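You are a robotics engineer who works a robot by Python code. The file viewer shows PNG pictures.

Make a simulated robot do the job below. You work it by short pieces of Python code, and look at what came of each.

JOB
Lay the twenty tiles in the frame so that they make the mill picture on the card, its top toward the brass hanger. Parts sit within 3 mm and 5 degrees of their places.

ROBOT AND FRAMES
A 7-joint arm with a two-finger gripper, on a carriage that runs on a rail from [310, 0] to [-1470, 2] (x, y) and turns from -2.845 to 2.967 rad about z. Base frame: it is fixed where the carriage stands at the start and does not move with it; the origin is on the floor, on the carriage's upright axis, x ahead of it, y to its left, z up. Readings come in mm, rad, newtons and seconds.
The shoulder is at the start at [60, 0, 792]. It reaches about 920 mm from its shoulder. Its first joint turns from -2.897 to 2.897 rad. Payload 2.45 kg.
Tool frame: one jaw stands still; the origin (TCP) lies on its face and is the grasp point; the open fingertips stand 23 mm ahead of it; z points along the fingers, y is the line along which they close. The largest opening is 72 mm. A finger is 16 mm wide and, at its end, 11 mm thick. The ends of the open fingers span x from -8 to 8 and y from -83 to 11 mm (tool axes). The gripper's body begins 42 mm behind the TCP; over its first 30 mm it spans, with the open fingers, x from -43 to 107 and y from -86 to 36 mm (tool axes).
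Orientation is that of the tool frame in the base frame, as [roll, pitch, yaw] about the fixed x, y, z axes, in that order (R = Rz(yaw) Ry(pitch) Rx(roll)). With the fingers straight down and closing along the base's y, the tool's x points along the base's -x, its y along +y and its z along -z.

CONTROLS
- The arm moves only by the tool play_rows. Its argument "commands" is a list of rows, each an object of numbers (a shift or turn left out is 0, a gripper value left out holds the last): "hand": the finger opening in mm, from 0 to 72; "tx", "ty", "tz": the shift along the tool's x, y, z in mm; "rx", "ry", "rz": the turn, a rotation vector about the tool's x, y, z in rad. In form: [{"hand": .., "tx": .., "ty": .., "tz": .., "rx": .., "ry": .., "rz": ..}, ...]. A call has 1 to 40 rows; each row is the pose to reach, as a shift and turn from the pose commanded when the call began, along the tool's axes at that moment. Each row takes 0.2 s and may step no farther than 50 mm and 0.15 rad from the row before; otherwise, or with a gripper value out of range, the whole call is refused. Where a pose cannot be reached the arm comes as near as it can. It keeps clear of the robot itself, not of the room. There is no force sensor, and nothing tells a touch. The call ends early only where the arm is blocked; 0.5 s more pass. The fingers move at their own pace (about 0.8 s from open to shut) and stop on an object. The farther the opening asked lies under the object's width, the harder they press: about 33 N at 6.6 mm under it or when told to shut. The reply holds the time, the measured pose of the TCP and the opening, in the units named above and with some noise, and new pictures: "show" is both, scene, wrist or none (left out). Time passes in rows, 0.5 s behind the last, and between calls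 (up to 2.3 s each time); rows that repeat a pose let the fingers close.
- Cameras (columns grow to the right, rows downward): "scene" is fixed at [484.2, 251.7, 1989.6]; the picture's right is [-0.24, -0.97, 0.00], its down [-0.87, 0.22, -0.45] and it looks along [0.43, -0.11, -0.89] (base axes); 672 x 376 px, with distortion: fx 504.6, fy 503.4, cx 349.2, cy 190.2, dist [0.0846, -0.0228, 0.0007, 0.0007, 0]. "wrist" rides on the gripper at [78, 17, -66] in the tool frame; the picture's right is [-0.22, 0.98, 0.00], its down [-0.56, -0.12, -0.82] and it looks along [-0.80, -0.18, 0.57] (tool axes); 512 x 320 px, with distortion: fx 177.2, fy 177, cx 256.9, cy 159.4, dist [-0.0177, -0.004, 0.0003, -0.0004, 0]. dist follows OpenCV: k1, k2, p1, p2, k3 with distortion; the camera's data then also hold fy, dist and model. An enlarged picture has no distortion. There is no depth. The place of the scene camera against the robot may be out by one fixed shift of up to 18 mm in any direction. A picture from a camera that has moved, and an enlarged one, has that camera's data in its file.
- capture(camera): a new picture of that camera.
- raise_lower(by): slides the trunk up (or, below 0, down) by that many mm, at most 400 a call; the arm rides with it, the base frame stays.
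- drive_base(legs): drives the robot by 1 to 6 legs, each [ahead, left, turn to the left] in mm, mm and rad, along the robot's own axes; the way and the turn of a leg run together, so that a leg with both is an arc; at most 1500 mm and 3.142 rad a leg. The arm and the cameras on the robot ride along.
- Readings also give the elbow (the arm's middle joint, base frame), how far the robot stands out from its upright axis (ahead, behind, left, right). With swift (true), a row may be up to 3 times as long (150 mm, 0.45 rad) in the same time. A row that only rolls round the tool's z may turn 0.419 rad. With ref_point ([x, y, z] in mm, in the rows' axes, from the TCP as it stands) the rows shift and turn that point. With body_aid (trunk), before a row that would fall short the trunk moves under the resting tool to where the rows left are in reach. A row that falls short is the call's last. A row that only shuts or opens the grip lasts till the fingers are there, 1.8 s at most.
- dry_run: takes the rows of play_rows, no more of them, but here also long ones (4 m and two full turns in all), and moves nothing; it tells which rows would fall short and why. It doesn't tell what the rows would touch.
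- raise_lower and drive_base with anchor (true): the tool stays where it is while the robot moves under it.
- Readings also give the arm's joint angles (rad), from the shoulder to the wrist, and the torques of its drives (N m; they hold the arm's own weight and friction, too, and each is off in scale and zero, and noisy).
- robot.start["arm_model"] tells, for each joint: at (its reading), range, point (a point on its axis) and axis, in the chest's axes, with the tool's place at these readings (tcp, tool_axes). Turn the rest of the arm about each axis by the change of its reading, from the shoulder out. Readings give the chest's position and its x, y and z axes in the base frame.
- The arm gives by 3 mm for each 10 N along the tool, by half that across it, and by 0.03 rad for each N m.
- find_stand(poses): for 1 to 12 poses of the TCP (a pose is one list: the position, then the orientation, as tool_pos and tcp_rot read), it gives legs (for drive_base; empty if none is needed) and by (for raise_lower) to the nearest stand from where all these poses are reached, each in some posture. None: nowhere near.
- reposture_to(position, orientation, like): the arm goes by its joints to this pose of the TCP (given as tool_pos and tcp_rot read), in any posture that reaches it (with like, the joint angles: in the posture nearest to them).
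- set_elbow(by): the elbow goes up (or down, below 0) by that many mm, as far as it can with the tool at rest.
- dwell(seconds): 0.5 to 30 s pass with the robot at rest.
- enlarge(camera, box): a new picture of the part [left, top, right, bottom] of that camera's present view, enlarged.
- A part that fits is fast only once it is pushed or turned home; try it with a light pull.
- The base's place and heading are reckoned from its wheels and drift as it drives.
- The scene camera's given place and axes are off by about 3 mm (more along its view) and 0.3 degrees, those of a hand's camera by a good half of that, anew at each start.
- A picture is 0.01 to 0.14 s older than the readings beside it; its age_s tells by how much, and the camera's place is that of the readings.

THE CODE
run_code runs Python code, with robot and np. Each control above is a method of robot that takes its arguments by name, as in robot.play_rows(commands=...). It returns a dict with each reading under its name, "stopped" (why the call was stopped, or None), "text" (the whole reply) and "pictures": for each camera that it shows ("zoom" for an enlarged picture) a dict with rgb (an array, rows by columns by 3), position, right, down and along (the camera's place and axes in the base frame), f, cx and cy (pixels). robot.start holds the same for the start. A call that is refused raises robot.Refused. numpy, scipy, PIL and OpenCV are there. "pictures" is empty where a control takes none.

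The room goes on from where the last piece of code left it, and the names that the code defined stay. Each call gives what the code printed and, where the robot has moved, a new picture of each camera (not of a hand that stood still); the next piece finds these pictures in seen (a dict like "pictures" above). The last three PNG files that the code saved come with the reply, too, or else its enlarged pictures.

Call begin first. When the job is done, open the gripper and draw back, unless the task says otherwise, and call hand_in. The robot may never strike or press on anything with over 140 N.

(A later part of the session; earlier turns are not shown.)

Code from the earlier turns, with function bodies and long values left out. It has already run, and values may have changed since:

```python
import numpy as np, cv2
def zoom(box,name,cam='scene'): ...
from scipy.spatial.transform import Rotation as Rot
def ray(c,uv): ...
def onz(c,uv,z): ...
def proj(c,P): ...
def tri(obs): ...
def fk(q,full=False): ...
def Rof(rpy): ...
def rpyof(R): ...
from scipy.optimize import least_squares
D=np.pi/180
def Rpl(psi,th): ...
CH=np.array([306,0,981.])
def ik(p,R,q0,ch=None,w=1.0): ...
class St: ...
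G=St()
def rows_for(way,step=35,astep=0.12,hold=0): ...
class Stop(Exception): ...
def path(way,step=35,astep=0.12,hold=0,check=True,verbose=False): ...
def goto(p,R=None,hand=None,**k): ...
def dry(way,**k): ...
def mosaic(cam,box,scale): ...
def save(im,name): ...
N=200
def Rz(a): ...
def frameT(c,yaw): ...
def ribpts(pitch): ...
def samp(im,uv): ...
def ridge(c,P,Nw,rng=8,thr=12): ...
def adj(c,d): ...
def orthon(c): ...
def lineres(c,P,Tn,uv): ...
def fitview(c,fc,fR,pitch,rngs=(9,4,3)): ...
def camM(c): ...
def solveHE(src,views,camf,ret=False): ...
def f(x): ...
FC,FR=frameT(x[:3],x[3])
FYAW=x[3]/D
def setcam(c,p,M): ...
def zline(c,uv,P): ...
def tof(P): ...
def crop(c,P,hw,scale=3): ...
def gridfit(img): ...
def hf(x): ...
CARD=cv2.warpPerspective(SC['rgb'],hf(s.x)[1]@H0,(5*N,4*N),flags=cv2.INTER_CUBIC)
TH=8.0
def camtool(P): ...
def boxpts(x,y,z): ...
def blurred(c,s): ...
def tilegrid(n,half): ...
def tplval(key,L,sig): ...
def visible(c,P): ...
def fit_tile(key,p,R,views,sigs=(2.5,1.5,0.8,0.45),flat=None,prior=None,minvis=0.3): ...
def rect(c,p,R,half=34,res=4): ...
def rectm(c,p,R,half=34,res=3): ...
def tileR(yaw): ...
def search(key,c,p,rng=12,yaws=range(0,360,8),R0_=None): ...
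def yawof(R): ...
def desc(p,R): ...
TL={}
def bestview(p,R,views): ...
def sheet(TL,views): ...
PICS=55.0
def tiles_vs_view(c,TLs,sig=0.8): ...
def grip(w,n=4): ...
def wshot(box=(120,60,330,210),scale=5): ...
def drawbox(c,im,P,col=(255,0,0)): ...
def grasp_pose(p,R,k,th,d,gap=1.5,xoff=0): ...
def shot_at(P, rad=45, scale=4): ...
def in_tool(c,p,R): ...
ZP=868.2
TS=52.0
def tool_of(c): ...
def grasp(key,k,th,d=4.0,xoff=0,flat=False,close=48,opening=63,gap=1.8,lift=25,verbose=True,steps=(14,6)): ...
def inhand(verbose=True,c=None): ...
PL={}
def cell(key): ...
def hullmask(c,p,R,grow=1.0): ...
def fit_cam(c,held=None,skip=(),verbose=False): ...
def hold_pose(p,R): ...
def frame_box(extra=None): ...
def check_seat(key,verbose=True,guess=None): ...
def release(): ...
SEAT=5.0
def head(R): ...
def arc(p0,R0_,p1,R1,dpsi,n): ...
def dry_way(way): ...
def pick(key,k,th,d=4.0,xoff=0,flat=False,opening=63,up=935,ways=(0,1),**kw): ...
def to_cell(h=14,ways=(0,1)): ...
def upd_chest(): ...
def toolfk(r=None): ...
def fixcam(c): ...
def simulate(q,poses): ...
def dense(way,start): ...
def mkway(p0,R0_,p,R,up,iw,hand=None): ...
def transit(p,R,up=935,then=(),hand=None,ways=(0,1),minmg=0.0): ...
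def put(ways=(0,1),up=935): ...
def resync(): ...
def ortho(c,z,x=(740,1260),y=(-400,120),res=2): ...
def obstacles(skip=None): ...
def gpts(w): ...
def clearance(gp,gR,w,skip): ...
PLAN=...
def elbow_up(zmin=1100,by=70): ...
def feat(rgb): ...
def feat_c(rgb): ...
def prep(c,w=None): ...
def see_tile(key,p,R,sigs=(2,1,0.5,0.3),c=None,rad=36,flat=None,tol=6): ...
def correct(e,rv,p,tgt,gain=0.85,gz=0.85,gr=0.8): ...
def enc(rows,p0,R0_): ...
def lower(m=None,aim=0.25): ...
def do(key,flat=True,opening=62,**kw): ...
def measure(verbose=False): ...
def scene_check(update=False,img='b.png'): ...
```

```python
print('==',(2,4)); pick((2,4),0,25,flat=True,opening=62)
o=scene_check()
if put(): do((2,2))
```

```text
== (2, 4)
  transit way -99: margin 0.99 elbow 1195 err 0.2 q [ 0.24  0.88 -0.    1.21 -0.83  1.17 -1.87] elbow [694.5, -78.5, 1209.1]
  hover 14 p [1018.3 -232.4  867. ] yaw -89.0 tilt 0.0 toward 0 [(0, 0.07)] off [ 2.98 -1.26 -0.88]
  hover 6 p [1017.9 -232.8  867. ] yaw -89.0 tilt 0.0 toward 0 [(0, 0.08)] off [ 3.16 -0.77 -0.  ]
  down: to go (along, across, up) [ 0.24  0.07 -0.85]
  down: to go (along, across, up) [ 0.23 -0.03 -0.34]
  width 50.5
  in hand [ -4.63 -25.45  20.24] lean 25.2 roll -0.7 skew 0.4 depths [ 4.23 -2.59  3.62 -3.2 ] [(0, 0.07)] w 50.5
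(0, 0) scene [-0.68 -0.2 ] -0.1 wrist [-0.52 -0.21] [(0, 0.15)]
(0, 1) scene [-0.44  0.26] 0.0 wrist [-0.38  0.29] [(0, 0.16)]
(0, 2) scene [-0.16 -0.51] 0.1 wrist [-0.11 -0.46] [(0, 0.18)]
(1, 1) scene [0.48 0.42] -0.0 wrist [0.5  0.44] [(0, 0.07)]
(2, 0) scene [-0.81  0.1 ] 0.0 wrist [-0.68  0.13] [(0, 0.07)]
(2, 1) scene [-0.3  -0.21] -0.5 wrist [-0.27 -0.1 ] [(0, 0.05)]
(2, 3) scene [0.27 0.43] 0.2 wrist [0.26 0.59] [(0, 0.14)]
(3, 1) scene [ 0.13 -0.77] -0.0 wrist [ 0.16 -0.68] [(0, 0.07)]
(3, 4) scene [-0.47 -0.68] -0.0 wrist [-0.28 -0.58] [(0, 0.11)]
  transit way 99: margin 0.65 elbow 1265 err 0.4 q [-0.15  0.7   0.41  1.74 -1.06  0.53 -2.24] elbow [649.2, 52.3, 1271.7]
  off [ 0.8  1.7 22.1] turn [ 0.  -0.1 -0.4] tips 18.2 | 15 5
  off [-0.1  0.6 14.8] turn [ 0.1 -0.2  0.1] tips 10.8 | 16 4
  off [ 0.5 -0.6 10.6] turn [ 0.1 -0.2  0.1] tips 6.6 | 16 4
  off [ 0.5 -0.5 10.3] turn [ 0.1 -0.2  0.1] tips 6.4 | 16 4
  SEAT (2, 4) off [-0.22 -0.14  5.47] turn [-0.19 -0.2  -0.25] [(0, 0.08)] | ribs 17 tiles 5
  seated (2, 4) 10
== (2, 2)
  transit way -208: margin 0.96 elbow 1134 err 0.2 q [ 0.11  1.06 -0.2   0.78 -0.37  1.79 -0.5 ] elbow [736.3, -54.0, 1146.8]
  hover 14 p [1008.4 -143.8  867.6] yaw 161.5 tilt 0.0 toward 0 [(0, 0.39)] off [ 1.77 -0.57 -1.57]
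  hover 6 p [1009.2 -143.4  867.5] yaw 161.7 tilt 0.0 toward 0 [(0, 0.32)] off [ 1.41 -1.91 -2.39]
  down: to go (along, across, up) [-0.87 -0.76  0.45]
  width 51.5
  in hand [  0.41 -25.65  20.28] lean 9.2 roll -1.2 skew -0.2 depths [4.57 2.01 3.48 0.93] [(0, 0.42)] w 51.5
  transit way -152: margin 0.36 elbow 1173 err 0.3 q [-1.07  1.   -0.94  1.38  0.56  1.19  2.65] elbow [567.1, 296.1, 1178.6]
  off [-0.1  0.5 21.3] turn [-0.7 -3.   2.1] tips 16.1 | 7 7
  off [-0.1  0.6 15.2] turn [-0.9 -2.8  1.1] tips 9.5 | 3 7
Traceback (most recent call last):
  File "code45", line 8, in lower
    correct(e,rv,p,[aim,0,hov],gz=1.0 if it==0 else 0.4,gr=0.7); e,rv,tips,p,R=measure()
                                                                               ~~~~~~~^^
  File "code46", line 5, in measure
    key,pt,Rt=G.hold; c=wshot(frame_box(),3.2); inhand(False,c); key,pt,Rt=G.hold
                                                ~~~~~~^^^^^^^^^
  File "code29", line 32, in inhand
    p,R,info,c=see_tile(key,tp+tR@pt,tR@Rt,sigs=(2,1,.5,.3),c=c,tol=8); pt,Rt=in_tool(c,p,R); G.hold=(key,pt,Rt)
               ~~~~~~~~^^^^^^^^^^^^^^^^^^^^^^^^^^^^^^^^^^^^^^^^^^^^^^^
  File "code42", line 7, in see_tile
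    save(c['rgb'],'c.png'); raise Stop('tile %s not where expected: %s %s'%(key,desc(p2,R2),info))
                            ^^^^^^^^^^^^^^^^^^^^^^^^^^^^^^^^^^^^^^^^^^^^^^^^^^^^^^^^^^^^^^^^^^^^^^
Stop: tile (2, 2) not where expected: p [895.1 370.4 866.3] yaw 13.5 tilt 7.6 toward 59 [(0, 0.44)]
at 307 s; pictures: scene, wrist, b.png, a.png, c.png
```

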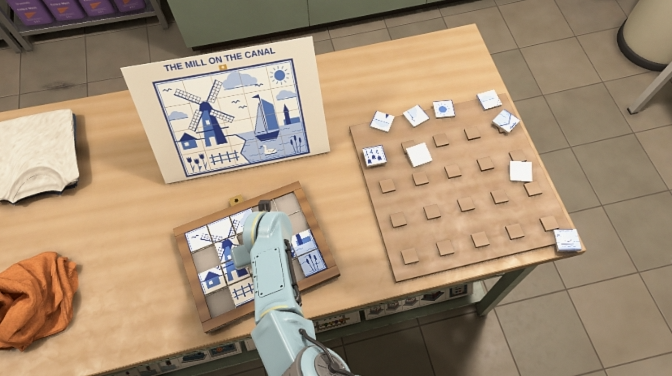

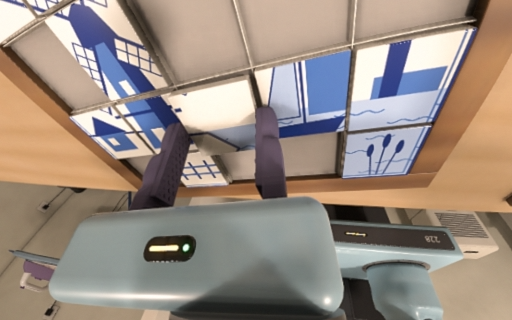

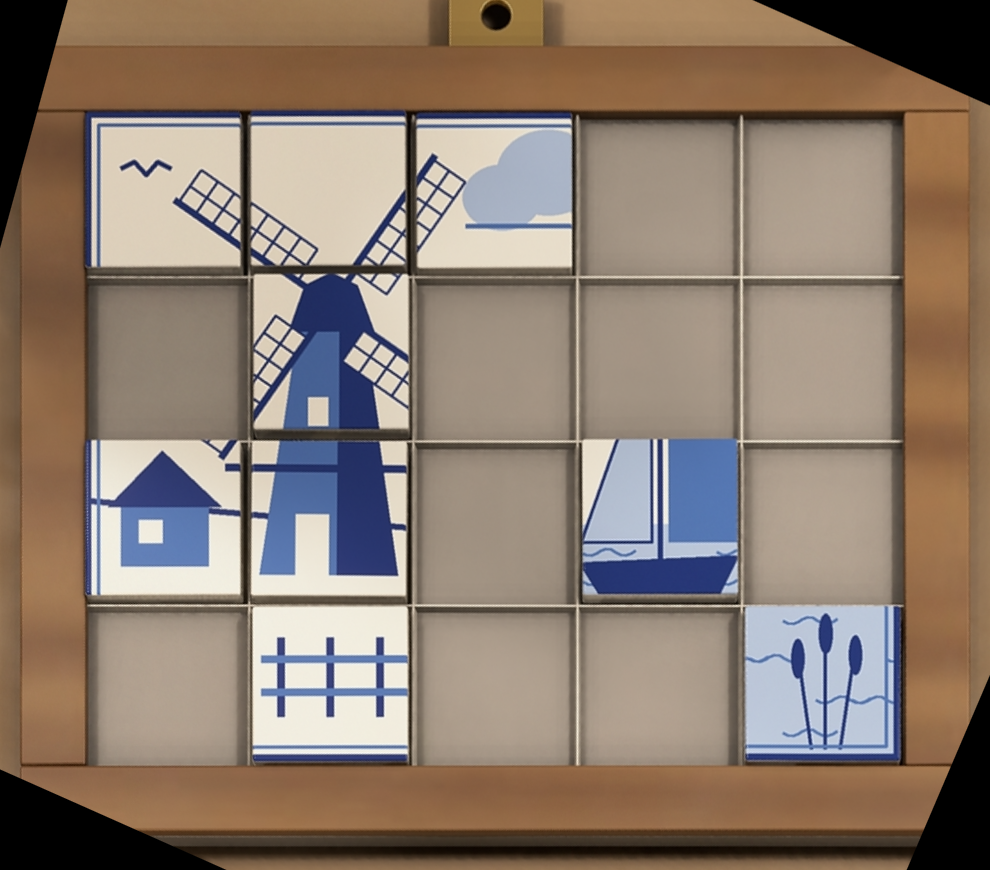

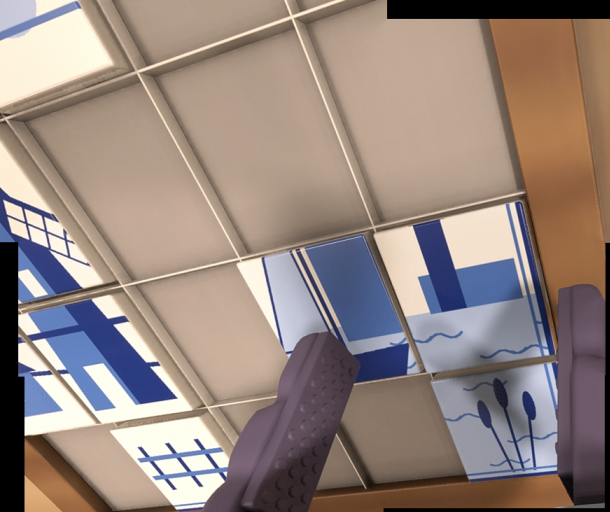

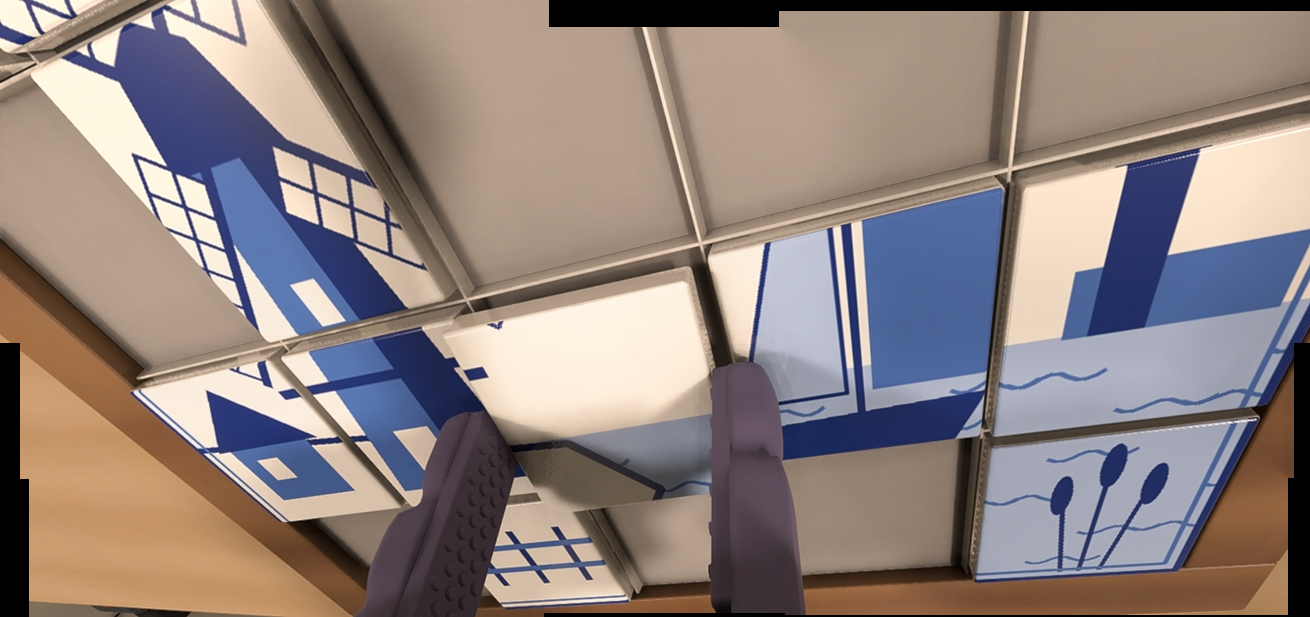

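```python
cbad=G.c
goto(G.p+[0,0,8],Rpl(FYAW,10),hold=1,step=6)
LCARD=np.log(CARD[...,0].astype(np.float32)+10)
TPL2={(r_,c_):cv2.copyMakeBorder(LCARD[r_*N+4:(r_+1)*N-4,c_*N+4:(c_+1)*N-4],4,4,4,4,cv2.BORDER_REPLICATE) for r_ in range(4) for c_ in range(5)}
def tplval2(key,L,sig):
    T=cv2.GaussianBlur(TPL2[key],(0,0),max(sig*N/PICS-0.5,0.3)); return samp(T,np.c_[(L[:,0]/PICS+.5)*N-.5,(.5-L[:,1]/PICS)*N-.5].clip(0,N-1))
def fit2(key,c,pose,x0,sd,sigs=(1.2,.6,.35)):
    # pose(x)->(p,R) in the base frame; sd: prior widths about x0
    prep(c); x=np.array(x0,float); sd=np.array(sd,float); q=None
    if 'log' not in c: c['log']=np.log(c['rgb'][...,0].astype(np.float32)+10)
    for sig in sigs:
        p,R=pose(x); half=25.2-sig*0.8; n=int(min(2*half/(sig*0.9),84)); L=tilegrid(n,half); m=visible(c,p+L@R.T); M=m.reshape(n,n).astype(np.float32)
        s_=max(2.0,2.5*sig)/(2*half/n); den=np.maximum(cv2.GaussianBlur(M,(0,0),s_,borderType=cv2.BORDER_CONSTANT),1e-3)
        def hp(v,s_=s_,M=M,den=den,n=n,m=m):
            v=v.reshape(n,n).astype(np.float32); return (v-cv2.GaussianBlur(v*M,(0,0),s_,borderType=cv2.BORDER_CONSTANT)/den).ravel()[m].astype(float)
        sp=sig*c['f']/((p-c['position'])@c['along'])*0.8; ch=[]
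        for im,T in ((cv2.GaussianBlur(c['log'],(0,0),sp),tplval2(key,L,sig)),(blurred(c,sp),tplval(key,L,sig))):
            Th=hp(T); u,v=L[m,0]/25,L[m,1]/25; B=np.stack([Th,Th*u,Th*v],1); ch.append((im,np.linalg.qr(B)[0]))
        w=25/np.sqrt(m.sum())
        def f(y,sep=False):
            pp,RR=pose(y); uv=proj(c,pp+L@RR.T); o=[]
            for im,Qm in ch:
                I=hp(samp(im,uv)); o.append((I-Qm@(Qm.T@I))/(I.std()+1e-6))
            if sep: return [round(float(a.std()),2) for a in o]
            return np.concatenate([a*w for a in o]+[(y-x0)/sd])
        st=np.diag([.04,.04,.04,.08,.08,.08])
        s=least_squares(f,x,max_nfev=20,jac=lambda y:np.stack([(f(y+e)-f(y-e))/(2*e.sum()) for e in st],1)); x=s.x; q=f(x,True)
    return pose(x)+(x,q)
def square_in_hand(pt,Rt,w):
    # the jaws fix the tile's roll, skew and sideways place
    k=int(np.argmax(np.abs(Rt[1,:2]))); a=np.array([0,np.sign(Rt[1,k]),0]); n=Rt[:,2]*[1,0,1]; n/=np.linalg.norm(n)
    Rn=np.stack([a,np.cross(n,a),n],1) if k==0 else np.stack([np.cross(a,n),a,n],1)
    return np.array([pt[0],-min(w,52)/2-0.05,pt[2]]),Rn
def inhand(verbose=True,c=None):
    key,pt,Rt=G.hold; tp,tR=toolfk()
    if c is None: c=shot_at(tp+tR@pt,36)
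    G.c=c; tp,tR=tool_of(c); p0,R0_=square_in_hand(pt,Rt,c['w'])
    pose=lambda x:(tp+tR@(p0+x[:3]),tR@Rot.from_rotvec(x[3:]*D).as_matrix()@R0_)
    p,R,x,q=fit2(key,c,pose,np.zeros(6),[2,.2,2,.25,3,.25])
    if min(q)>0.6 or np.abs(x).max()>7: save(c['rgb'],'c.png'); raise Stop('in-hand fit doubtful %s %s'%(x,q))
    pt,Rt=in_tool(c,p,R); G.hold=(key,pt,Rt)
    dep=[-(np.array([x_,y_,23])-pt)@Rt[:,2] for x_,y_ in [(-8,0),(8,0),(-8,-TS),(8,-TS)]]
    if verbose: print('  in hand',pt,'lean %.1f roll %.1f'%(np.arctan2(Rt[0,2],-Rt[2,2])/D,np.arcsin(Rt[1,2])/D),'skew %.1f'%((np.arctan2(Rt[1,0],Rt[1,1])/D+45)%90-45),'depths',np.array(dep),q,'w',c['w'])
    return c
Rt0=Rpl(90,9.5).T; h0=((2,2),np.array([0.41,-25.7,20.28]),Rt0)
G.hold=h0; inhand(True,cbad)
G.hold=h0; c=inhand(True); tp,tR=tool_of(c); save(rectm(c,tp+tR@G.hold[1],tR@G.hold[2],34,8),'a.png')
```

```text
in hand [  0.6  -25.56  20.34] lean 10.5 roll -0.2 skew 0.1 depths [4.26 1.34 4.11 1.2 ] [0.41, 0.47] w 51.5
  in hand [  0.6  -25.53  20.27] lean 10.5 roll -0.2 skew 0.1 depths [4.32 1.4  4.17 1.25] [0.37, 0.35] w 51.5
at 309 s; pictures: scene, wrist, a.png
```

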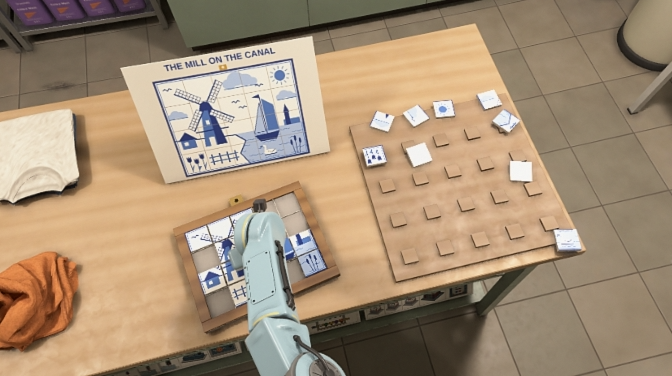

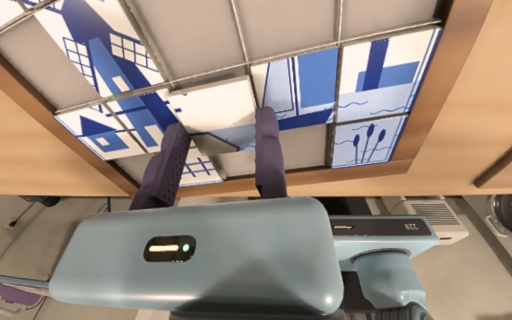

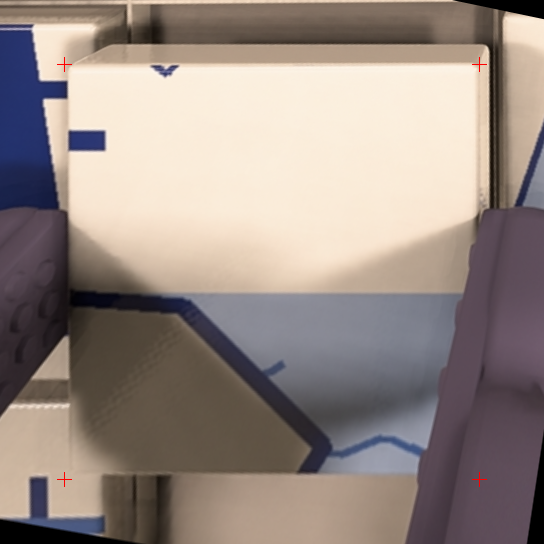

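```python
def fit_near(key,c,p,R,sd,sigs=(2,1,.5,.35)):
    return fit2(key,c,lambda x:(p+x[:3],Rot.from_rotvec(x[3:]*D).as_matrix()@R),np.zeros(6),sd,sigs)
def see_tile(key,p,R,sigs=(2,1,0.5,0.35),c=None,rad=36,flat=False,tol=7):
    c=shot_at(p,rad) if c is None else c; G.c=c
    if flat: R=tileR(yawof(R))
    t=0.12 if flat else 1.0
    p2,R2,x,q=fit_near(key,c,p,R,[3,3,1.5,t,t,3],sigs)
    if min(q)>0.55 or np.linalg.norm(x[:3])>tol or np.abs(x[3:]).max()>8:
        save(c['rgb'],'c.png'); raise Stop('tile %s not where expected: %s %s'%(key,desc(p2,R2),q))
    return p2,(tileR(yawof(R2)) if flat else R2),q,c
def grasp(key,k,th,d=4.0,xoff=0,flat=False,close=48,opening=63,gap=1.8,lift=25,verbose=True,steps=(14,6)):
    p,R=TL[key]; off=np.zeros(3)
    for dz in steps:
        gp,gR=grasp_pose(p,R,k,th,d,gap,xoff)
        goto(gp+R[:,2]*dz+off,gR,hand=opening,hold=1,step=20)
        p,R,info,c=see_tile(key,p,R,flat=flat); tp,tR=tool_of(c); off=G.p-tp
    print('  hover',desc(p,R),info,'off',off); TL[key]=(p,R)
    gp,gR=grasp_pose(p,R,k,th,d,gap-0.4,xoff); cmd=gp+off
    for it in range(5):
        goto(cmd,gR,hold=1,step=10)
        p,R,info,c=see_tile(key,p,R,sigs=(1,.5,.35),flat=flat)
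        tp,tR=tool_of(c); g2,_=grasp_pose(p,R,k,th,d,0.7,xoff); e=g2-tp
        el=np.array([e@np.cross(gR[:,1],R[:,2]),e@gR[:,1],e@R[:,2]])
        print('  down: to go (along, across, up)',el)
        if abs(el[2])<0.55 and abs(el[1])<1.1 and abs(el[0])<2: break
        cmd=cmd+0.7*e
    r=grip(close,5)
    pt,Rt=in_tool(c,p,R); G.hold=(key,pt,Rt)
    if r['width']<49.5: raise Stop('missed, width %s'%r['width'])
    if lift: goto(G.p+np.array([0,0,lift]),step=12,hold=1); inhand(verbose)
def pick(key,k,th,d=4.0,xoff=0,flat=False,opening=63,up=935,ways=(0,1),minmg=0.0,**kw):
    p,R=TL[key]
    if flat: R=tileR(yawof(R))
    gp,gR=grasp_pose(p,R,k,th,d,1.8,xoff)
    transit(gp+R[:,2]*32,gR,then=[(gp,gR)],hand=opening,up=up,ways=ways,minmg=minmg)
    p,R,info,c=see_tile(key,p,R,flat=flat); TL[key]=(p,R)
    grasp(key,k,th,d,xoff,flat,opening=opening,**kw)
def check_seat(key,verbose=True,guess=None):
    c=wshot(frame_box(),3.6); G.c=c; p,R=(cell(key)+[0,0,SEAT],FR) if guess is None else guess
    prep(c); PL.pop(key,None); q=fit_cam(c,(p,R))
    p,R,x,info=fit_near(key,c,p,R,[2,2,2,2,2,2]); e=(p-cell(key))@FR; rv=Rot.from_matrix(FR.T@R).as_rotvec()/D
    print('  SEAT',key,'off',e,'turn',rv,info,'| ribs',q['nrib'],'tiles',len(q['tiles']))
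    good=min(info)<0.55 and abs(e[2]-SEAT)<0.9 and np.hypot(rv[0],rv[1])<1.6 and np.abs(e[:2]).max()<1.8
    TL[key]=(p,R)
    if good:
        p,R,x,info=fit_near(key,c,np.r_[p[:2],FC[2]+SEAT],tileR(yawof(R)),[2,2,.02,.02,.02,2],sigs=(.5,.35)); PL[key]=(p,R); TL[key]=(p,R)
    return good
for k_,(p_,R_,i_) in o.items(): PL[k_]=(p_,R_); TL[k_]=(p_,R_)
if lower():
    if release(): do((1,3),flat=False)
```

```text
off [ 2.2 -1.  20.7] turn [-0.7 -0.6 -0.3] tips 16.4 | 7 7
  off [ 1.  -0.2 15.6] turn [ 0.  -0.3 -0.4] tips 11.3 | 3 7
  off [ 0.8 -0.2 10.9] turn [-0.  -0.3 -0.4] tips 6.6 | 3 7
  SEAT (2, 2) off [-0.31 -0.14  5.54] turn [-0.23 -0.09 -0.34] [0.2, 0.17] | ribs 2 tiles 7
== (1, 3)
  transit way 151: margin 1.02 elbow 1155 err 0.3 q [ 0.37  0.98 -0.15  0.94 -0.26  1.49 -0.61] elbow [699.1, -137.1, 1179.2]
Traceback (most recent call last):
  File "code50", line 51, in <module>
    if release(): do((1,3),flat=False)
                  ~~^^^^^^^^^^^^^^^^^^
  File "code46", line 3, in do
    print('==',key); k,th=PLAN[key]; pick(key,k,th,flat=flat,opening=opening,**kw); return put()
                                     ~~~~^^^^^^^^^^^^^^^^^^^^^^^^^^^^^^^^^^^^^^^^^
  File "code50", line 37, in pick
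    p,R,info,c=see_tile(key,p,R,flat=flat); TL[key]=(p,R)
               ~~~~~~~~^^^^^^^^^^^^^^^^^^^
  File "code50", line 10, in see_tile
    save(c['rgb'],'c.png'); raise Stop('tile %s not where expected: %s %s'%(key,desc(p2,R2),q))
                            ^^^^^^^^^^^^^^^^^^^^^^^^^^^^^^^^^^^^^^^^^^^^^^^^^^^^^^^^^^^^^^^^^^^
Stop: tile (1, 3) not where expected: p [ 974.1 -306.2  861. ] yaw 162.8 tilt 7.2 toward 175 [0.59, 0.63]
at 320 s; pictures: scene, wrist, c.png
```

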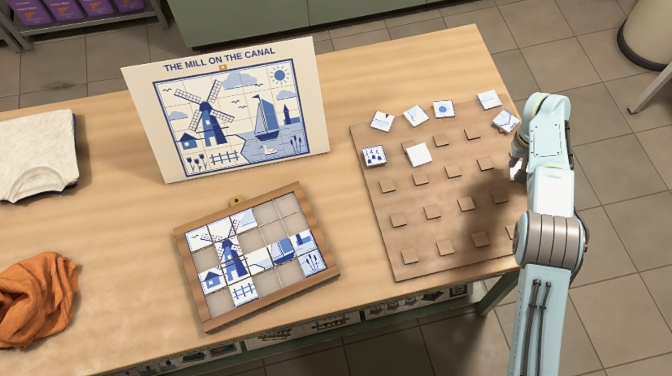

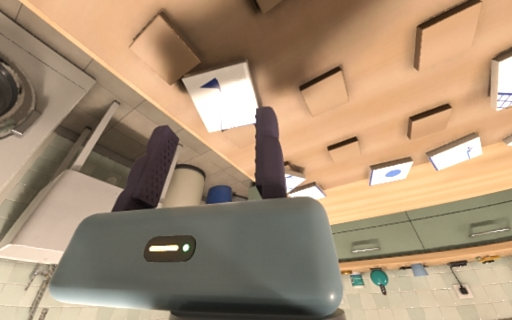

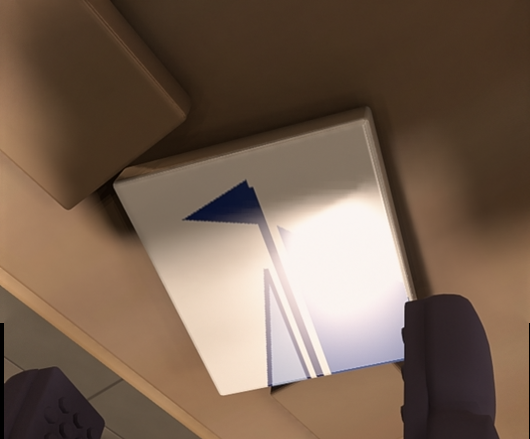

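```python
def fit2(key,c,pose,x0,sd,sigs=(1.2,.6,.35)):
    prep(c); x=np.array(x0,float); sd=np.array(sd,float); q=None
    if 'log' not in c: c['log']=np.log(c['rgb'][...,0].astype(np.float32)+10)
    for sig in sigs:
        p,R=pose(x); half=25.2-sig*0.8; n=int(min(2*half/(sig*0.9),84)); L=tilegrid(n,half); m=visible(c,p+L@R.T); M=m.reshape(n,n).astype(np.float32)
        s_=max(2.0,2.5*sig)/(2*half/n); den=np.maximum(cv2.GaussianBlur(M,(0,0),s_,borderType=cv2.BORDER_CONSTANT),1e-3)
        def hp(v,s_=s_,M=M,den=den,n=n,m=m):
            v=v.reshape(n,n).astype(np.float32); return (v-cv2.GaussianBlur(v*M,(0,0),s_,borderType=cv2.BORDER_CONSTANT)/den).ravel()[m].astype(float)
        sp=sig*c['f']/((p-c['position'])@c['along'])*0.8; ch=[]
        u,v=L[m,0]/25,L[m,1]/25
        # contrast may vary smoothly over the tile (glare, shadow)
        g=np.linspace(-1,1,4 if sig<1.5 else 3); sw=g[1]-g[0]; RB=np.stack([np.exp(-((u-a)**2+(v-b)**2)/(2*(0.6*sw)**2)) for a in g for b in g],1); RB/=RB.sum(1,keepdims=True)
        for im,T in ((cv2.GaussianBlur(c['log'],(0,0),sp),tplval2(key,L,sig)),(blurred(c,sp),tplval(key,L,sig))):
            Th=hp(T); U,S,_=np.linalg.svd(RB*Th[:,None],full_matrices=False); ch.append((im,U[:,S>0.04*S[0]]))
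        w=25/np.sqrt(m.sum())
        def f(y,sep=False):
            pp,RR=pose(y); uv=proj(c,pp+L@RR.T); o=[]
            for im,Qm in ch:
                I=hp(samp(im,uv)); o.append((I-Qm@(Qm.T@I))/(I.std()+1e-6))
            if sep: return [round(float(a.std()),2) for a in o]
            return np.concatenate([a*w for a in o]+[(y-x0)/sd])
        st=np.diag([.04,.04,.04,.08,.08,.08])
        s=least_squares(f,x,max_nfev=20,jac=lambda y:np.stack([(f(y+e)-f(y-e))/(2*e.sum()) for e in st],1)); x=s.x; q=f(x,True)
    return pose(x)+(x,q)
c=G.c; key=(1,3); print(desc(*TL[key]),CH)
for t in (1,.3):
    p,R,x,q=fit_near(key,c,*TL[key],[3,3,1.5,t,t,t]); print(desc(p,R),q)
save(rectm(c,p,R,34,8),'a.png')
```

```text
p [ 973.8 -305.6  864.5] yaw 160.8 tilt 8.9 toward 173 [306.     0.   981.88]
p [ 974.  -306.6  861.7] yaw 161.2 tilt 9.0 toward 164 [0.32, 0.33]
p [ 973.9 -306.5  862. ] yaw 161.1 tilt 8.9 toward 171 [0.33, 0.34]
at 320 s; pictures: a.png
```

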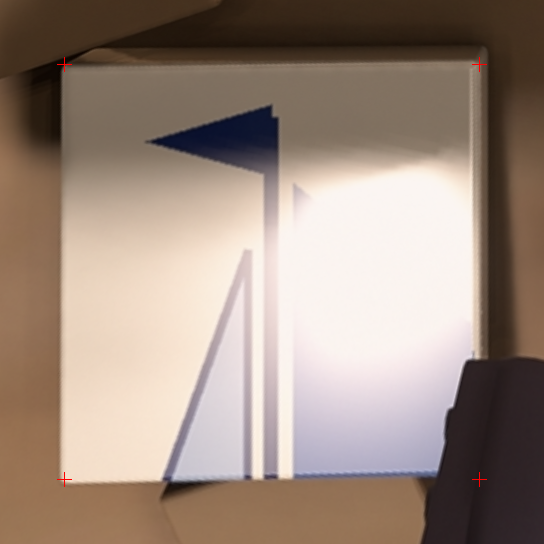

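```python
def see_tile(key,p,R,sigs=(2,1,0.5,0.35),c=None,rad=36,flat=False,tol=7):
    c=shot_at(p,rad) if c is None else c; G.c=c
    if flat: R=tileR(yawof(R))
    t=0.12 if flat else 0.3
    p2,R2,x,q=fit_near(key,c,p,R,[3,3,1.2,t,t,1.5],sigs)
    if min(q)>0.55 or np.linalg.norm(x[:3])>tol or np.abs(x[3:]).max()>8:
        save(c['rgb'],'c.png'); raise Stop('tile %s not where expected: %s %s'%(key,desc(p2,R2),q))
    return p2,(tileR(yawof(R2)) if flat else R2),q,c
TL[key]=(p,TL[key][1])
grasp(key,0,10,d=4.2,opening=62)
if put(): do((1,2),flat=False)
```

```text
hover p [ 973.9 -306.2  863.5] yaw 161.0 tilt 8.9 toward 166 [0.28, 0.2] off [ 0.96 -1.28 -3.87]
  down: to go (along, across, up) [-0.36  0.86  0.65]
  down: to go (along, across, up) [-0.39 -0.2  -0.56]
  down: to go (along, across, up) [-0.34 -0.03  0.5 ]
  in hand [  0.51 -25.58  19.4 ] lean 9.4 roll 0.2 skew 0.3 depths [4.85 2.23 5.06 2.44] [0.26, 0.18] w 51.3
  transit way -152: margin 0.39 elbow 1154 err 0.3 q [-0.9   1.07 -0.93  1.19  0.49  1.29  2.61] elbow [618.7, 268.7, 1155.2]
  off [-0.5  1.  25. ] turn [ 0.2 -0.5 -0.3] tips 19.9 | 13 8
  off [ 0.7  1.7 14.4] turn [-0.  -0.4 -0.3] tips 9.4 | 8 7
  off [ 1.2  0.2 14.1] turn [ 0.  -0.4 -0.3] tips 9.1 | 8 8
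  off [ 1.  -0.8 13.8] turn [ 0.1 -0.4 -0.3] tips 8.7 | 8 8
  off [ 0.1 -0.4 13.6] turn [ 0.1 -0.4 -0.3] tips 8.7 | 8 8
  off [-0.3 -1.2  9.5] turn [ 0.1 -0.4 -0.3] tips 4.5 | 7 7
  off [ 0.1 -0.2  9.2] turn [ 0.1 -0.4 -0.2] tips 4.2 | 7 7
  off [-0.1 -0.2  5.6] turn [ 0.1 -0.5 -0.2] tips 0.6 | 7 6
  SEAT (1, 3) off [-0.44  0.04  4.87] turn [ 0.27  0.09 -0.29] [0.15, 0.14] | ribs 10 tiles 9
  seated (1, 3) 12
== (1, 2)
  transit way 178: margin 0.95 elbow 1128 err 0.4 q [ 0.04  1.04 -0.1   0.81 -0.33  1.45 -0.65] elbow [735.5, -16.3, 1155.1]
  hover p [1081.   -76.1  863.7] yaw -172.8 tilt 11.7 toward -173 [0.22, 0.15] off [ 2.07 -0.9  -2.24]
  down: to go (along, across, up) [-1.1  -1.67  0.61]
  down: to go (along, across, up) [-0.25  0.45  0.53]
  in hand [  0.72 -25.64  19.48] lean 7.5 roll -0.3 skew 0.2 depths [4.75 2.66 4.5  2.41] [0.26, 0.17] w 51.2
  transit way -177: margin 0.28 elbow 1138 err 0.3 q [-0.91  1.11 -0.89  1.04  0.41  1.38  2.73] elbow [622.8, 276.2, 1137.4]
  off [-2.6  1.7 21.9] turn [ 0.3 -0.5 -0.3] tips 17.2 | 3 11
  off [ 0.7 -0.  14.6] turn [ 0.2 -0.5 -0.3] tips 9.9 | 4 11
  off [ 1.1  1.1 10.2] turn [ 0.1 -0.6 -0.3] tips 5.5 | 3 10
  off [ 0.5  0.  10.4] turn [ 0.2 -0.5 -0.3] tips 5.7 | 3 10
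  SEAT (1, 2) off [-0.62 -0.12  5.1 ] turn [-0.01  0.04 -0.06] [0.18, 0.15] | ribs 5 tiles 11
  seated (1, 2) 13
at 365 s; pictures: scene, wrist, a.png
```

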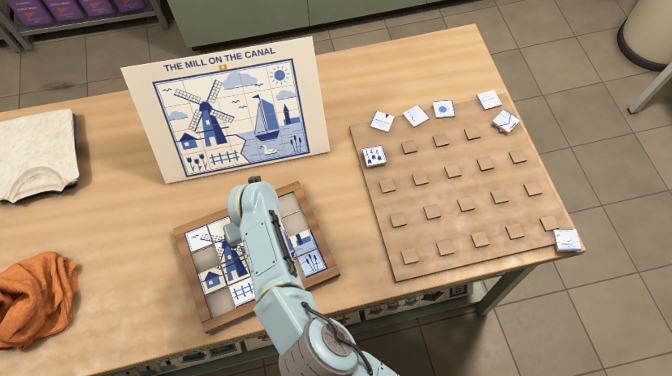

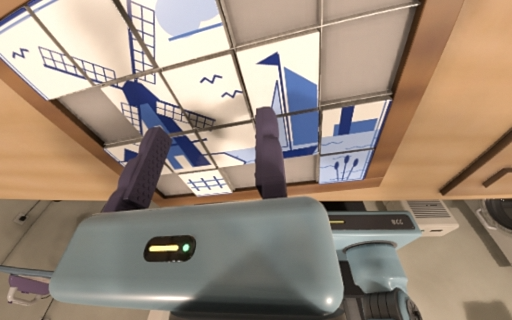

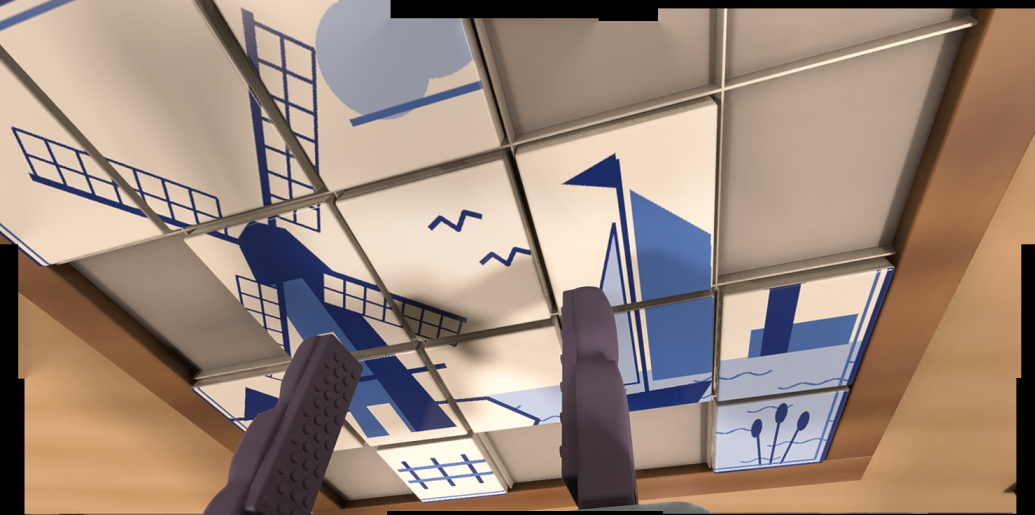

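```python
goto(G.p+[0,0,50],hold=2); p_,R_=toolfk(); print(p_-G.p,Rot.from_matrix(R_@G.R.T).as_rotvec()/D); resync()
print('== swan'); pick((3,3),0,25,flat=True,opening=62,d=4.3)
o=scene_check(img=None)
for k_,(p_,R_,i_) in o.items():
    if i_ and i_[0][1]<0.3: PL[k_]=(p_,R_); TL[k_]=(p_,R_)
put()
```

```text
[-0.38  0.29 -2.96] [-0.13  0.2  -0.39]
== swan
  transit way -22: margin 0.65 elbow 1266 err 0.3 q [ 0.28  0.68 -0.74  1.91  1.04  0.84  1.3 ] elbow [624.6, -101.6, 1280.1]
  hover p [ 779.  -339.4  858.3] yaw -12.3 tilt 0.0 toward 0 [0.17, 0.24] off [-4.04 -0.06 -0.08]
  down: to go (along, across, up) [-0.01 -1.33 -0.94]
  down: to go (along, across, up) [ 0.16 -0.1  -0.78]
  down: to go (along, across, up) [ 0.2   0.24 -0.87]
  down: to go (along, across, up) [-0.84  0.25  0.18]
  in hand [ -3.   -25.22  20.1 ] lean 24.9 roll -0.1 skew -0.1 depths [ 4.76 -1.97  4.7  -2.04] [0.16, 0.21] w 50.8
(0, 0) scene [-0.68 -0.2 ] -0.1 wrist [-0.68 -0.2 ] [(0, 0.15)]
(0, 1) scene [-0.44  0.27] 0.0 wrist [-0.44  0.26] [(0, 0.16)]
(0, 2) scene [-0.16 -0.49] 0.1 wrist [-0.16 -0.51] [(0, 0.18)]
(1, 1) scene [0.48 0.42] -0.0 wrist [0.48 0.42] [(0, 0.07)]
(1, 2) scene [-0.64 -0.15] 0.0 wrist [-0.67 -0.17] [(0, 0.12)]
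(1, 3) scene [-0.42  0.11] -0.1 wrist [-0.38  0.08] [(0, 0.08)]
(2, 0) scene [-0.81  0.09] 0.0 wrist [-0.81  0.1 ] [(0, 0.08)]
(2, 1) scene [-0.3  -0.21] -0.5 wrist [-0.3  -0.21] [(0, 0.05)]
(2, 2) scene [-0.52 -0.44] -0.5 wrist [-0.54 -0.43] [(0, 0.07)]
(2, 3) scene [0.29 0.42] 0.2 wrist [0.27 0.43] [(0, 0.09)]
(2, 4) scene [-0.52 -0.36] -0.2 wrist [-0.36 -0.25] [(0, 0.07)]
(3, 1) scene [ 0.13 -0.76] -0.0 wrist [ 0.13 -0.77] [(0, 0.07)]
(3, 4) scene [-0.47 -0.68] -0.0 wrist [-0.47 -0.68] [(0, 0.11)]
  transit way 22: margin 0.44 elbow 1249 err 0.4 q [-1.16  0.78 -0.87  1.87  0.91  0.54  2.5 ] elbow [515.6, 264.7, 1254.3]
  off [ 2.2  3.5 23.7] turn [ 0.9 -0.1  0. ] tips 18.8 | 0 6
  off [-0.1 -0.8 15.8] turn [0.3 0.1 0. ] tips 11.0 | 0 6
  off [-0.9 -0.2 15.3] turn [0.3 0.1 0. ] tips 10.4 | 0 6
  off [-0.  -0.6 15.2] turn [0.2 0.1 0. ] tips 10.4 | 0 6
  off [-0.1 -0.5 11.9] turn [0.1 0.1 0. ] tips 7.1 | 0 6
  off [-0.1 -0.5 10.8] turn [ 0.2  0.  -0. ] tips 6.0 | 0 6
  SEAT (3, 3) off [-0.06 -0.61  5.36] turn [ 0.83  0.09 -0.25] [0.16, 0.26] | ribs 0 tiles 6
  seated (3, 3) 14
at 390 s; pictures: scene, wrist, a.png
```

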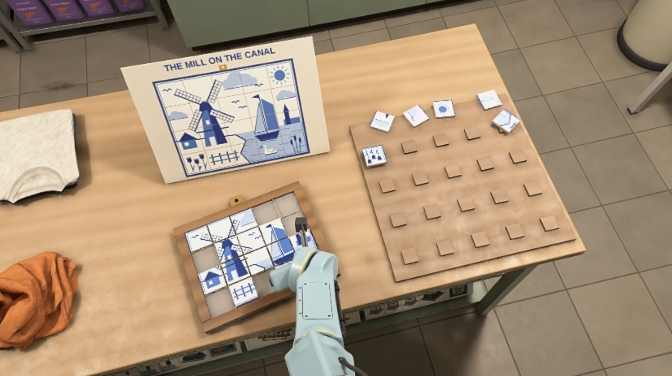

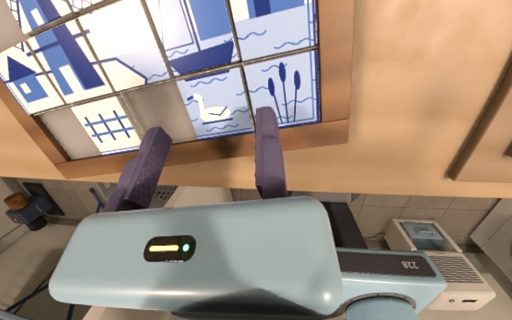

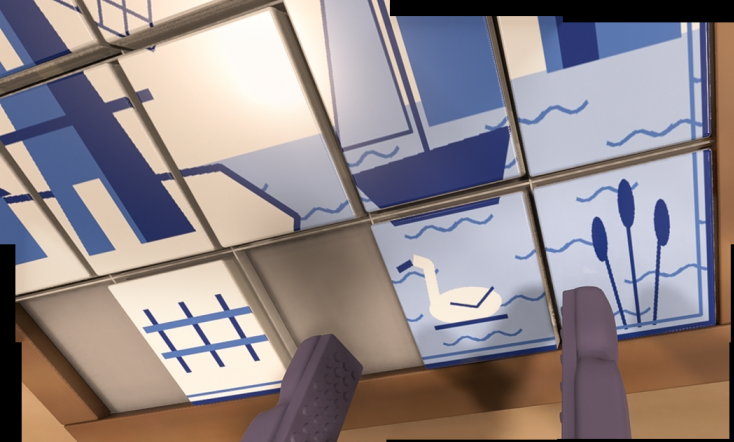

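```python
def park(xy,yaw,z=ZP,minmg=0.0):
    key=G.hold[0]; tgt=np.array([xy[0],xy[1],z]); tp,tR=hold_pose(tgt,tileR(yaw))
    transit(tp+[0,0,20],tR,then=[(tp,tR)],minmg=minmg)
    inhand(True); tp,tR=hold_pose(tgt,tileR(yaw))
    for dz in (6,1.5,0):
        off=G.p-toolfk()[0]; goto(tp+off+[0,0,dz],tR,hold=1,step=8)
    p_,R_=toolfk(); print('  park: tile at',p_+R_@G.hold[1]-tgt)
    grip(62,4); G.hold=None
    path([(G.p+G.R[:,1]*2,G.R,None,3),(G.p+G.R[:,1]*2+[0,0,28],G.R,None,12)],hold=1)
    p,R,q,c=see_tile(key,tgt,tileR(yaw),flat=True); TL[key]=(p,R); print('  parked',desc(p,R),q)
print('== tulips'); pick((3,0),2,25,flat=True,opening=62,d=5)
park((923,-59.8),150)
save(G.c['rgb'],'a.png')
```

```text
== tulips
  transit way -11: margin 0.61 elbow 1138 err 0.3 q [-0.38  1.08 -0.87  1.08  0.7   1.03  2.39] elbow [721.1, 109.5, 1151.8]
  hover p [1106.    34.7  866. ] yaw 178.7 tilt 0.0 toward 0 [0.18, 0.14] off [-2.8  -0.43 -2.59]
  down: to go (along, across, up) [-0.11 -0.26 -0.55]
  down: to go (along, across, up) [-0.06 -0.21 -0.46]
  in hand [ -3.48 -25.69  19.8 ] lean 25.6 roll -0.2 skew -0.1 depths [ 4.94 -1.98  4.73 -2.18] [0.19, 0.14] w 50.5
  transit way -29: margin 0.51 elbow 1208 err 0.5 q [-0.59  0.79 -1.    1.93  1.    0.58  2.44] elbow [637.0, 144.7, 1254.1]
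  in hand [ -3.45 -25.68  19.8 ] lean 25.6 roll -0.2 skew -0.1 depths [ 4.96 -1.96  4.75 -2.17] [0.15, 0.13] w 50.5
clock: 403.2
tool_pos: [907.7, -80.4, 894.2]
tcp_rot: [-3.135, -0.452, -0.52]
width: 50.5
joint angles: [-0.564, 0.801, -0.946, 1.948, 1.075, 0.538, 2.389]
joint torques: [0.17, -19.69, -6.53, -5.57, 0.4, -0.05, -0.06]
elbow: [645.2, 139.0, 1247.4]
joints allow a turn about the tool's z of: [0.873, -6.283]
trunk travel left (down, up): [-464.0, 126.0]
robot x, y, heading: [303.9, -2.2, 0.006]
stands out: [651.0, 1987.0, 225.0, 219.0]
chest position: [306.6, -0.2, 980.6]
chest axes: [[1.0, 0.0, -0.0001], [0.0, 1.0, 0.0001], [0.0001, -0.0001, 1.0]]
err [ 4.58 -0.64  3.87] [-0.04 -0.3   0.27]
Traceback (most recent call last):
  File "code54", line 13, in <module>
    park((923,-59.8),150)
    ~~~~^^^^^^^^^^^^^^^^^
  File "code54", line 7, in park
    off=G.p-toolfk()[0]; goto(tp+off+[0,0,dz],tR,hold=1,step=8)
                         ~~~~^^^^^^^^^^^^^^^^^^^^^^^^^^^^^^^^^^
  File "code12", line 46, in goto
    def goto(p,R=None,hand=None,**k): return path([(p,G.R if R is None else R,hand)],**k)
                                             ~~~~^^^^^^^^^^^^^^^^^^^^^^^^^^^^^^^^^^^^^^^^
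  File "code12", line 43, in path
    raise Stop(str(r['stopped']))
Stop: None
at 403 s; pictures: scene, wrist, 1791_zoom.png, 1792_zoom.png, 1793_zoom.png
```

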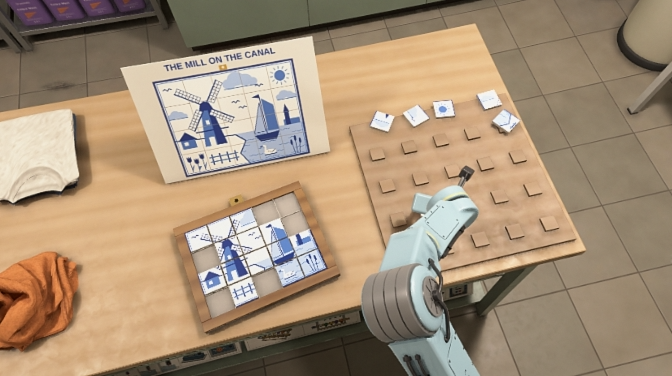

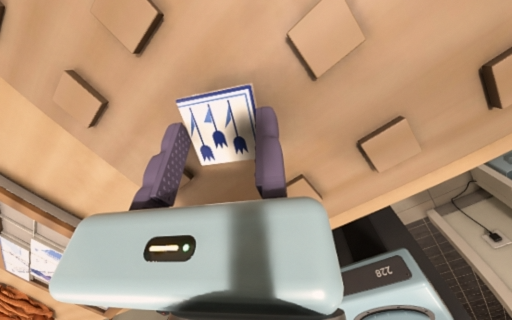

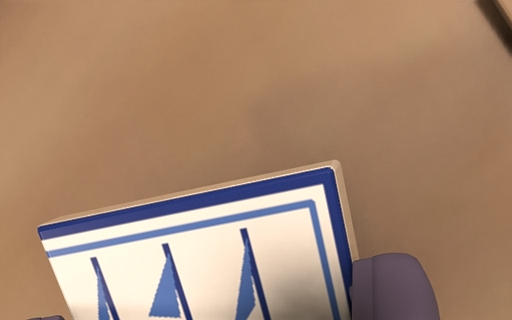

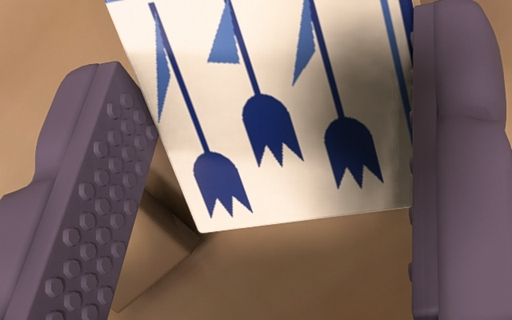

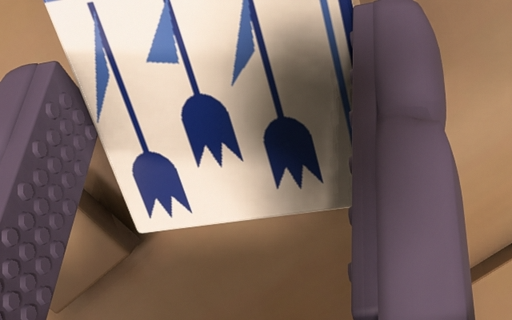

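```python
def softsync(a=0.7,b=0.4):
    p_,R_=toolfk(); G.p=G.p+a*(p_-G.p); G.R=Rot.from_rotvec(b*Rot.from_matrix(R_@G.R.T).as_rotvec()).as_matrix()@G.R
    u,s_,vt=np.linalg.svd(G.R); G.R=u@vt
_transit=transit
def transit(*a,**k):
    r=_transit(*a,**k); softsync(); return r
softsync(1.0,0.8)
def setdown(xy,yaw,z=ZP):
    key=G.hold[0]; tgt=np.array([xy[0],xy[1],z]); tp,tR=hold_pose(tgt,tileR(yaw))
    for dz in (5,1,-0.4):
        off=G.p-toolfk()[0]; goto(tp+off+[0,0,dz],tR,hold=1,step=8)
    p_,R_=toolfk(); print('  park: tile at',p_+R_@G.hold[1]-tgt)
    grip(62,4); G.hold=None
    path([(G.p+G.R[:,1]*2,G.R,None,3),(G.p+G.R[:,1]*2+[0,0,28],G.R,None,12)],hold=1)
    p,R,q,c=see_tile(key,tgt,tileR(yaw),flat=True); TL[key]=(p,R); print('  parked',desc(p,R),q)
def park(xy,yaw,z=ZP,minmg=0.0):
    tgt=np.array([xy[0],xy[1],z]); tp,tR=hold_pose(tgt,tileR(yaw))
    transit(tp+[0,0,20],tR,then=[(tp,tR)],minmg=minmg); inhand(True); setdown(xy,yaw,z)
setdown((923,-59.8),150)
PLAN[(3,0)]=(0,25); do((3,0))
```

```text
park: tile at [-0.12 -0.7  -1.23]
  parked p [923.3 -60.5 865.9] yaw 149.9 tilt 0.0 toward 0 [0.12, 0.1]
== (3, 0)
  transit way 180: margin 1.02 elbow 1189 err 0.4 q [ 0.11  0.9  -0.01  1.16 -0.38  1.79 -0.21] elbow [707.3, -36.8, 1202.7]
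  hover p [924.2 -61.1 866.8] yaw 150.0 tilt 0.0 toward 0 [0.19, 0.14] off [-0.9   1.02 -1.52]
  down: to go (along, across, up) [ 0.76 -0.49  0.89]
  down: to go (along, across, up) [-0.23 -0.8   1.05]
  down: to go (along, across, up) [0.03 0.46 0.12]
  in hand [ -4.31 -25.6   20.23] lean 24.7 roll -0.2 skew 0.2 depths [ 4.15 -2.53  3.96 -2.72] [0.23, 0.19] w 50.8
  transit way -140: margin 0.01 elbow 1184 err 0.4 q [-1.45  1.08 -1.16  1.53  0.82  0.93  2.82] elbow [444.8, 359.9, 1153.9]
  off [-0.4 -0.7 21.2] turn [-0.   0.  -0.1] tips 17.1 | 0 4
  off [ 0.1  0.4 14.1] turn [-0.1 -0.  -0.1] tips 10.0 | 0 4
  off [-0.1  0.5  9.6] turn [-0. -0. -0.] tips 5.6 | 0 4
  SEAT (3, 0) off [-0.89  0.23  4.82] turn [ 0.08 -0.03 -0.08] [0.13, 0.13] | ribs 0 tiles 5
  seated (3, 0) 15
at 431 s; pictures: scene, wrist, a.png
```

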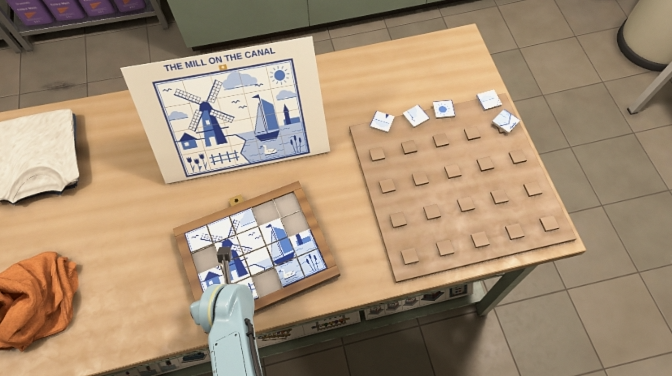

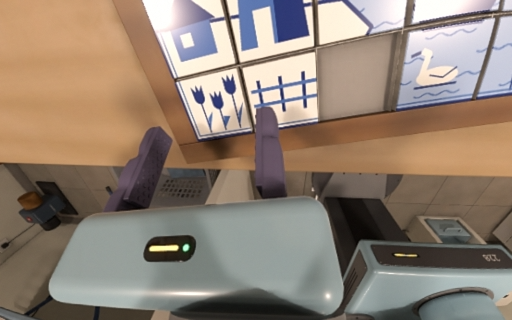

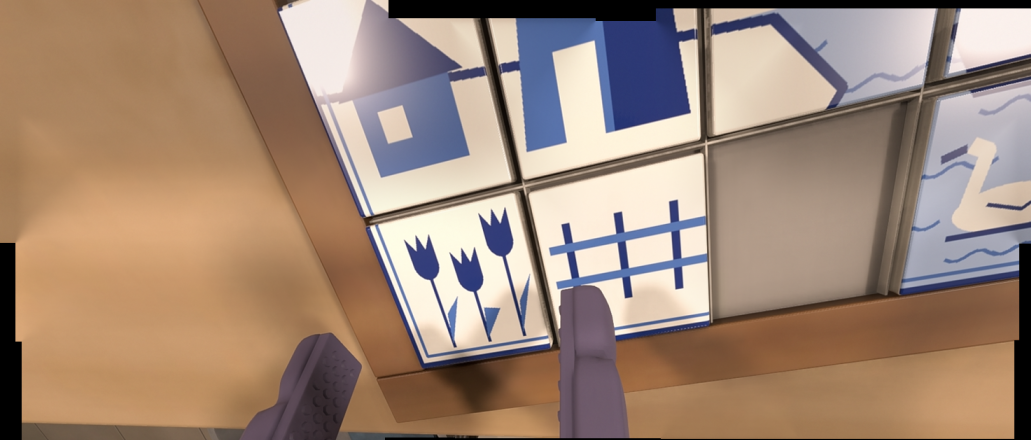

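```python
def wristdist(gp,gR): return np.linalg.norm(gp-gR[:,2]*181.6-CH-[60,0,0])
for key,k,ths,xo in [((3,2),2,(36,40,44),0),((1,4),2,(43,46),0),((0,3),1,(43,47,50),0),((0,3),1,(47,),-6),((0,4),0,(44,47,50),0)]:
    for th in ths:
        gp,gR=grasp_pose(TL[key][0],tileR(yawof(TL[key][1])),k,th,5,1.8,xo)
        way,dpsi=mkway(G.p,G.R,gp+[0,0,32],gR,925,0); sm=simulate(G.r['joint angles'],dense(way+[(gp,gR)],(G.p,G.R)))
        print(key,th,xo,'reach %.0f %.0f'%(wristdist(gp,gR),wristdist(gp+[0,0,45],gR)),sm[-1],'minmg %.2f'%sm[5:,7].min(),clearance(gp,gR,62,key))
```

```text
(3, 2) 36 0 reach 717 721 [   0.06    1.44   -1.38    0.65    0.81    1.14    3.21   -0.21 1027.68    0.02] minmg -0.21 {'fixed': (7.0, 'block34'), 'moving': (11.9, 'board'), 'body': (48.4, 'block24')}
(3, 2) 40 0 reach 707 712 [   0.01    1.45   -1.4     0.76    0.88    1.03    3.2    -0.2  1025.16    0.01] minmg -0.20 {'fixed': (7.4, 'block34'), 'moving': (11.9, 'board'), 'body': (44.7, 'block24')}
(3, 2) 44 0 reach 699 702 [  -0.04    1.46   -1.43    0.84    0.93    0.92    3.21   -0.2  1020.4     0.01] minmg -0.20 {'fixed': (7.7, 'block34'), 'moving': (11.9, 'board'), 'body': (40.8, 'block24')}
(1, 4) 43 0 reach 717 721 [  -0.34    1.48   -1.42    0.64    0.84    0.99    3.31   -0.31 1010.14    0.02] minmg -0.31 {'fixed': (2.8, 'board'), 'moving': (10.2, 'board'), 'body': (33.6, 'block31')}
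(1, 4) 46 0 reach 711 714 [  -0.38    1.49   -1.43    0.71    0.88    0.91    3.32   -0.31 1006.72    0.01] minmg -0.31 {'fixed': (2.8, 'board'), 'moving': (10.2, 'board'), 'body': (31.0, 'block31')}
(0, 3) 43 0 reach 739 742 [   0.17    1.47   -0.85    0.21    1.06    1.13    2.01    0.59 1022.36   11.63] minmg 0.53 {'fixed': (3.1, 'board'), 'moving': (3.1, 'board'), 'body': (32.8, 'block31')}
(0, 3) 47 0 reach 730 732 [   0.12    1.41   -0.77    0.43    1.18    1.03    1.84    0.65 1020.05    0.08] minmg 0.54 {'fixed': (3.1, 'board'), 'moving': (3.1, 'board'), 'body': (28.8, 'block31')}
(0, 3) 50 0 reach 724 726 [   0.09    1.37   -0.73    0.55    1.28    0.98    1.71    0.69 1033.2     0.02] minmg 0.55 {'fixed': (3.1, 'board'), 'moving': (3.1, 'board'), 'body': (25.8, 'block31')}
(0, 3) 47 -6 reach 725 727 [   0.09    1.37   -0.75    0.53    1.2     1.01    1.76    0.69 1034.66    0.03] minmg 0.54 {'fixed': (3.1, 'board'), 'moving': (3.1, 'board'), 'body': (28.8, 'block31')}
(0, 4) 44 0 reach 727 730 [   0.08    1.41   -1.      0.5     1.13    0.88    2.37    0.63 1024.75    0.04] minmg 0.44 {'fixed': (3.2, 'board'), 'moving': (3.2, 'board'), 'body': (33.9, 'block33')}
(0, 4) 47 0 reach 719 722 [   0.05    1.38   -0.96    0.62    1.24    0.79    2.26    0.68 1035.34    0.02] minmg 0.44 {'fixed': (3.2, 'board'), 'moving': (3.2, 'board'), 'body': (30.6, 'block33')}
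(0, 4) 50 0 reach 712 714 [   0.02    1.36   -0.93    0.71    1.36    0.71    2.14    0.7  1043.09    0.01] minmg 0.45 {'fixed': (3.2, 'board'), 'moving': (3.2, 'board'), 'body': (27.3, 'block33')}
at 431 s; pictures: none, as the robot has not moved
```

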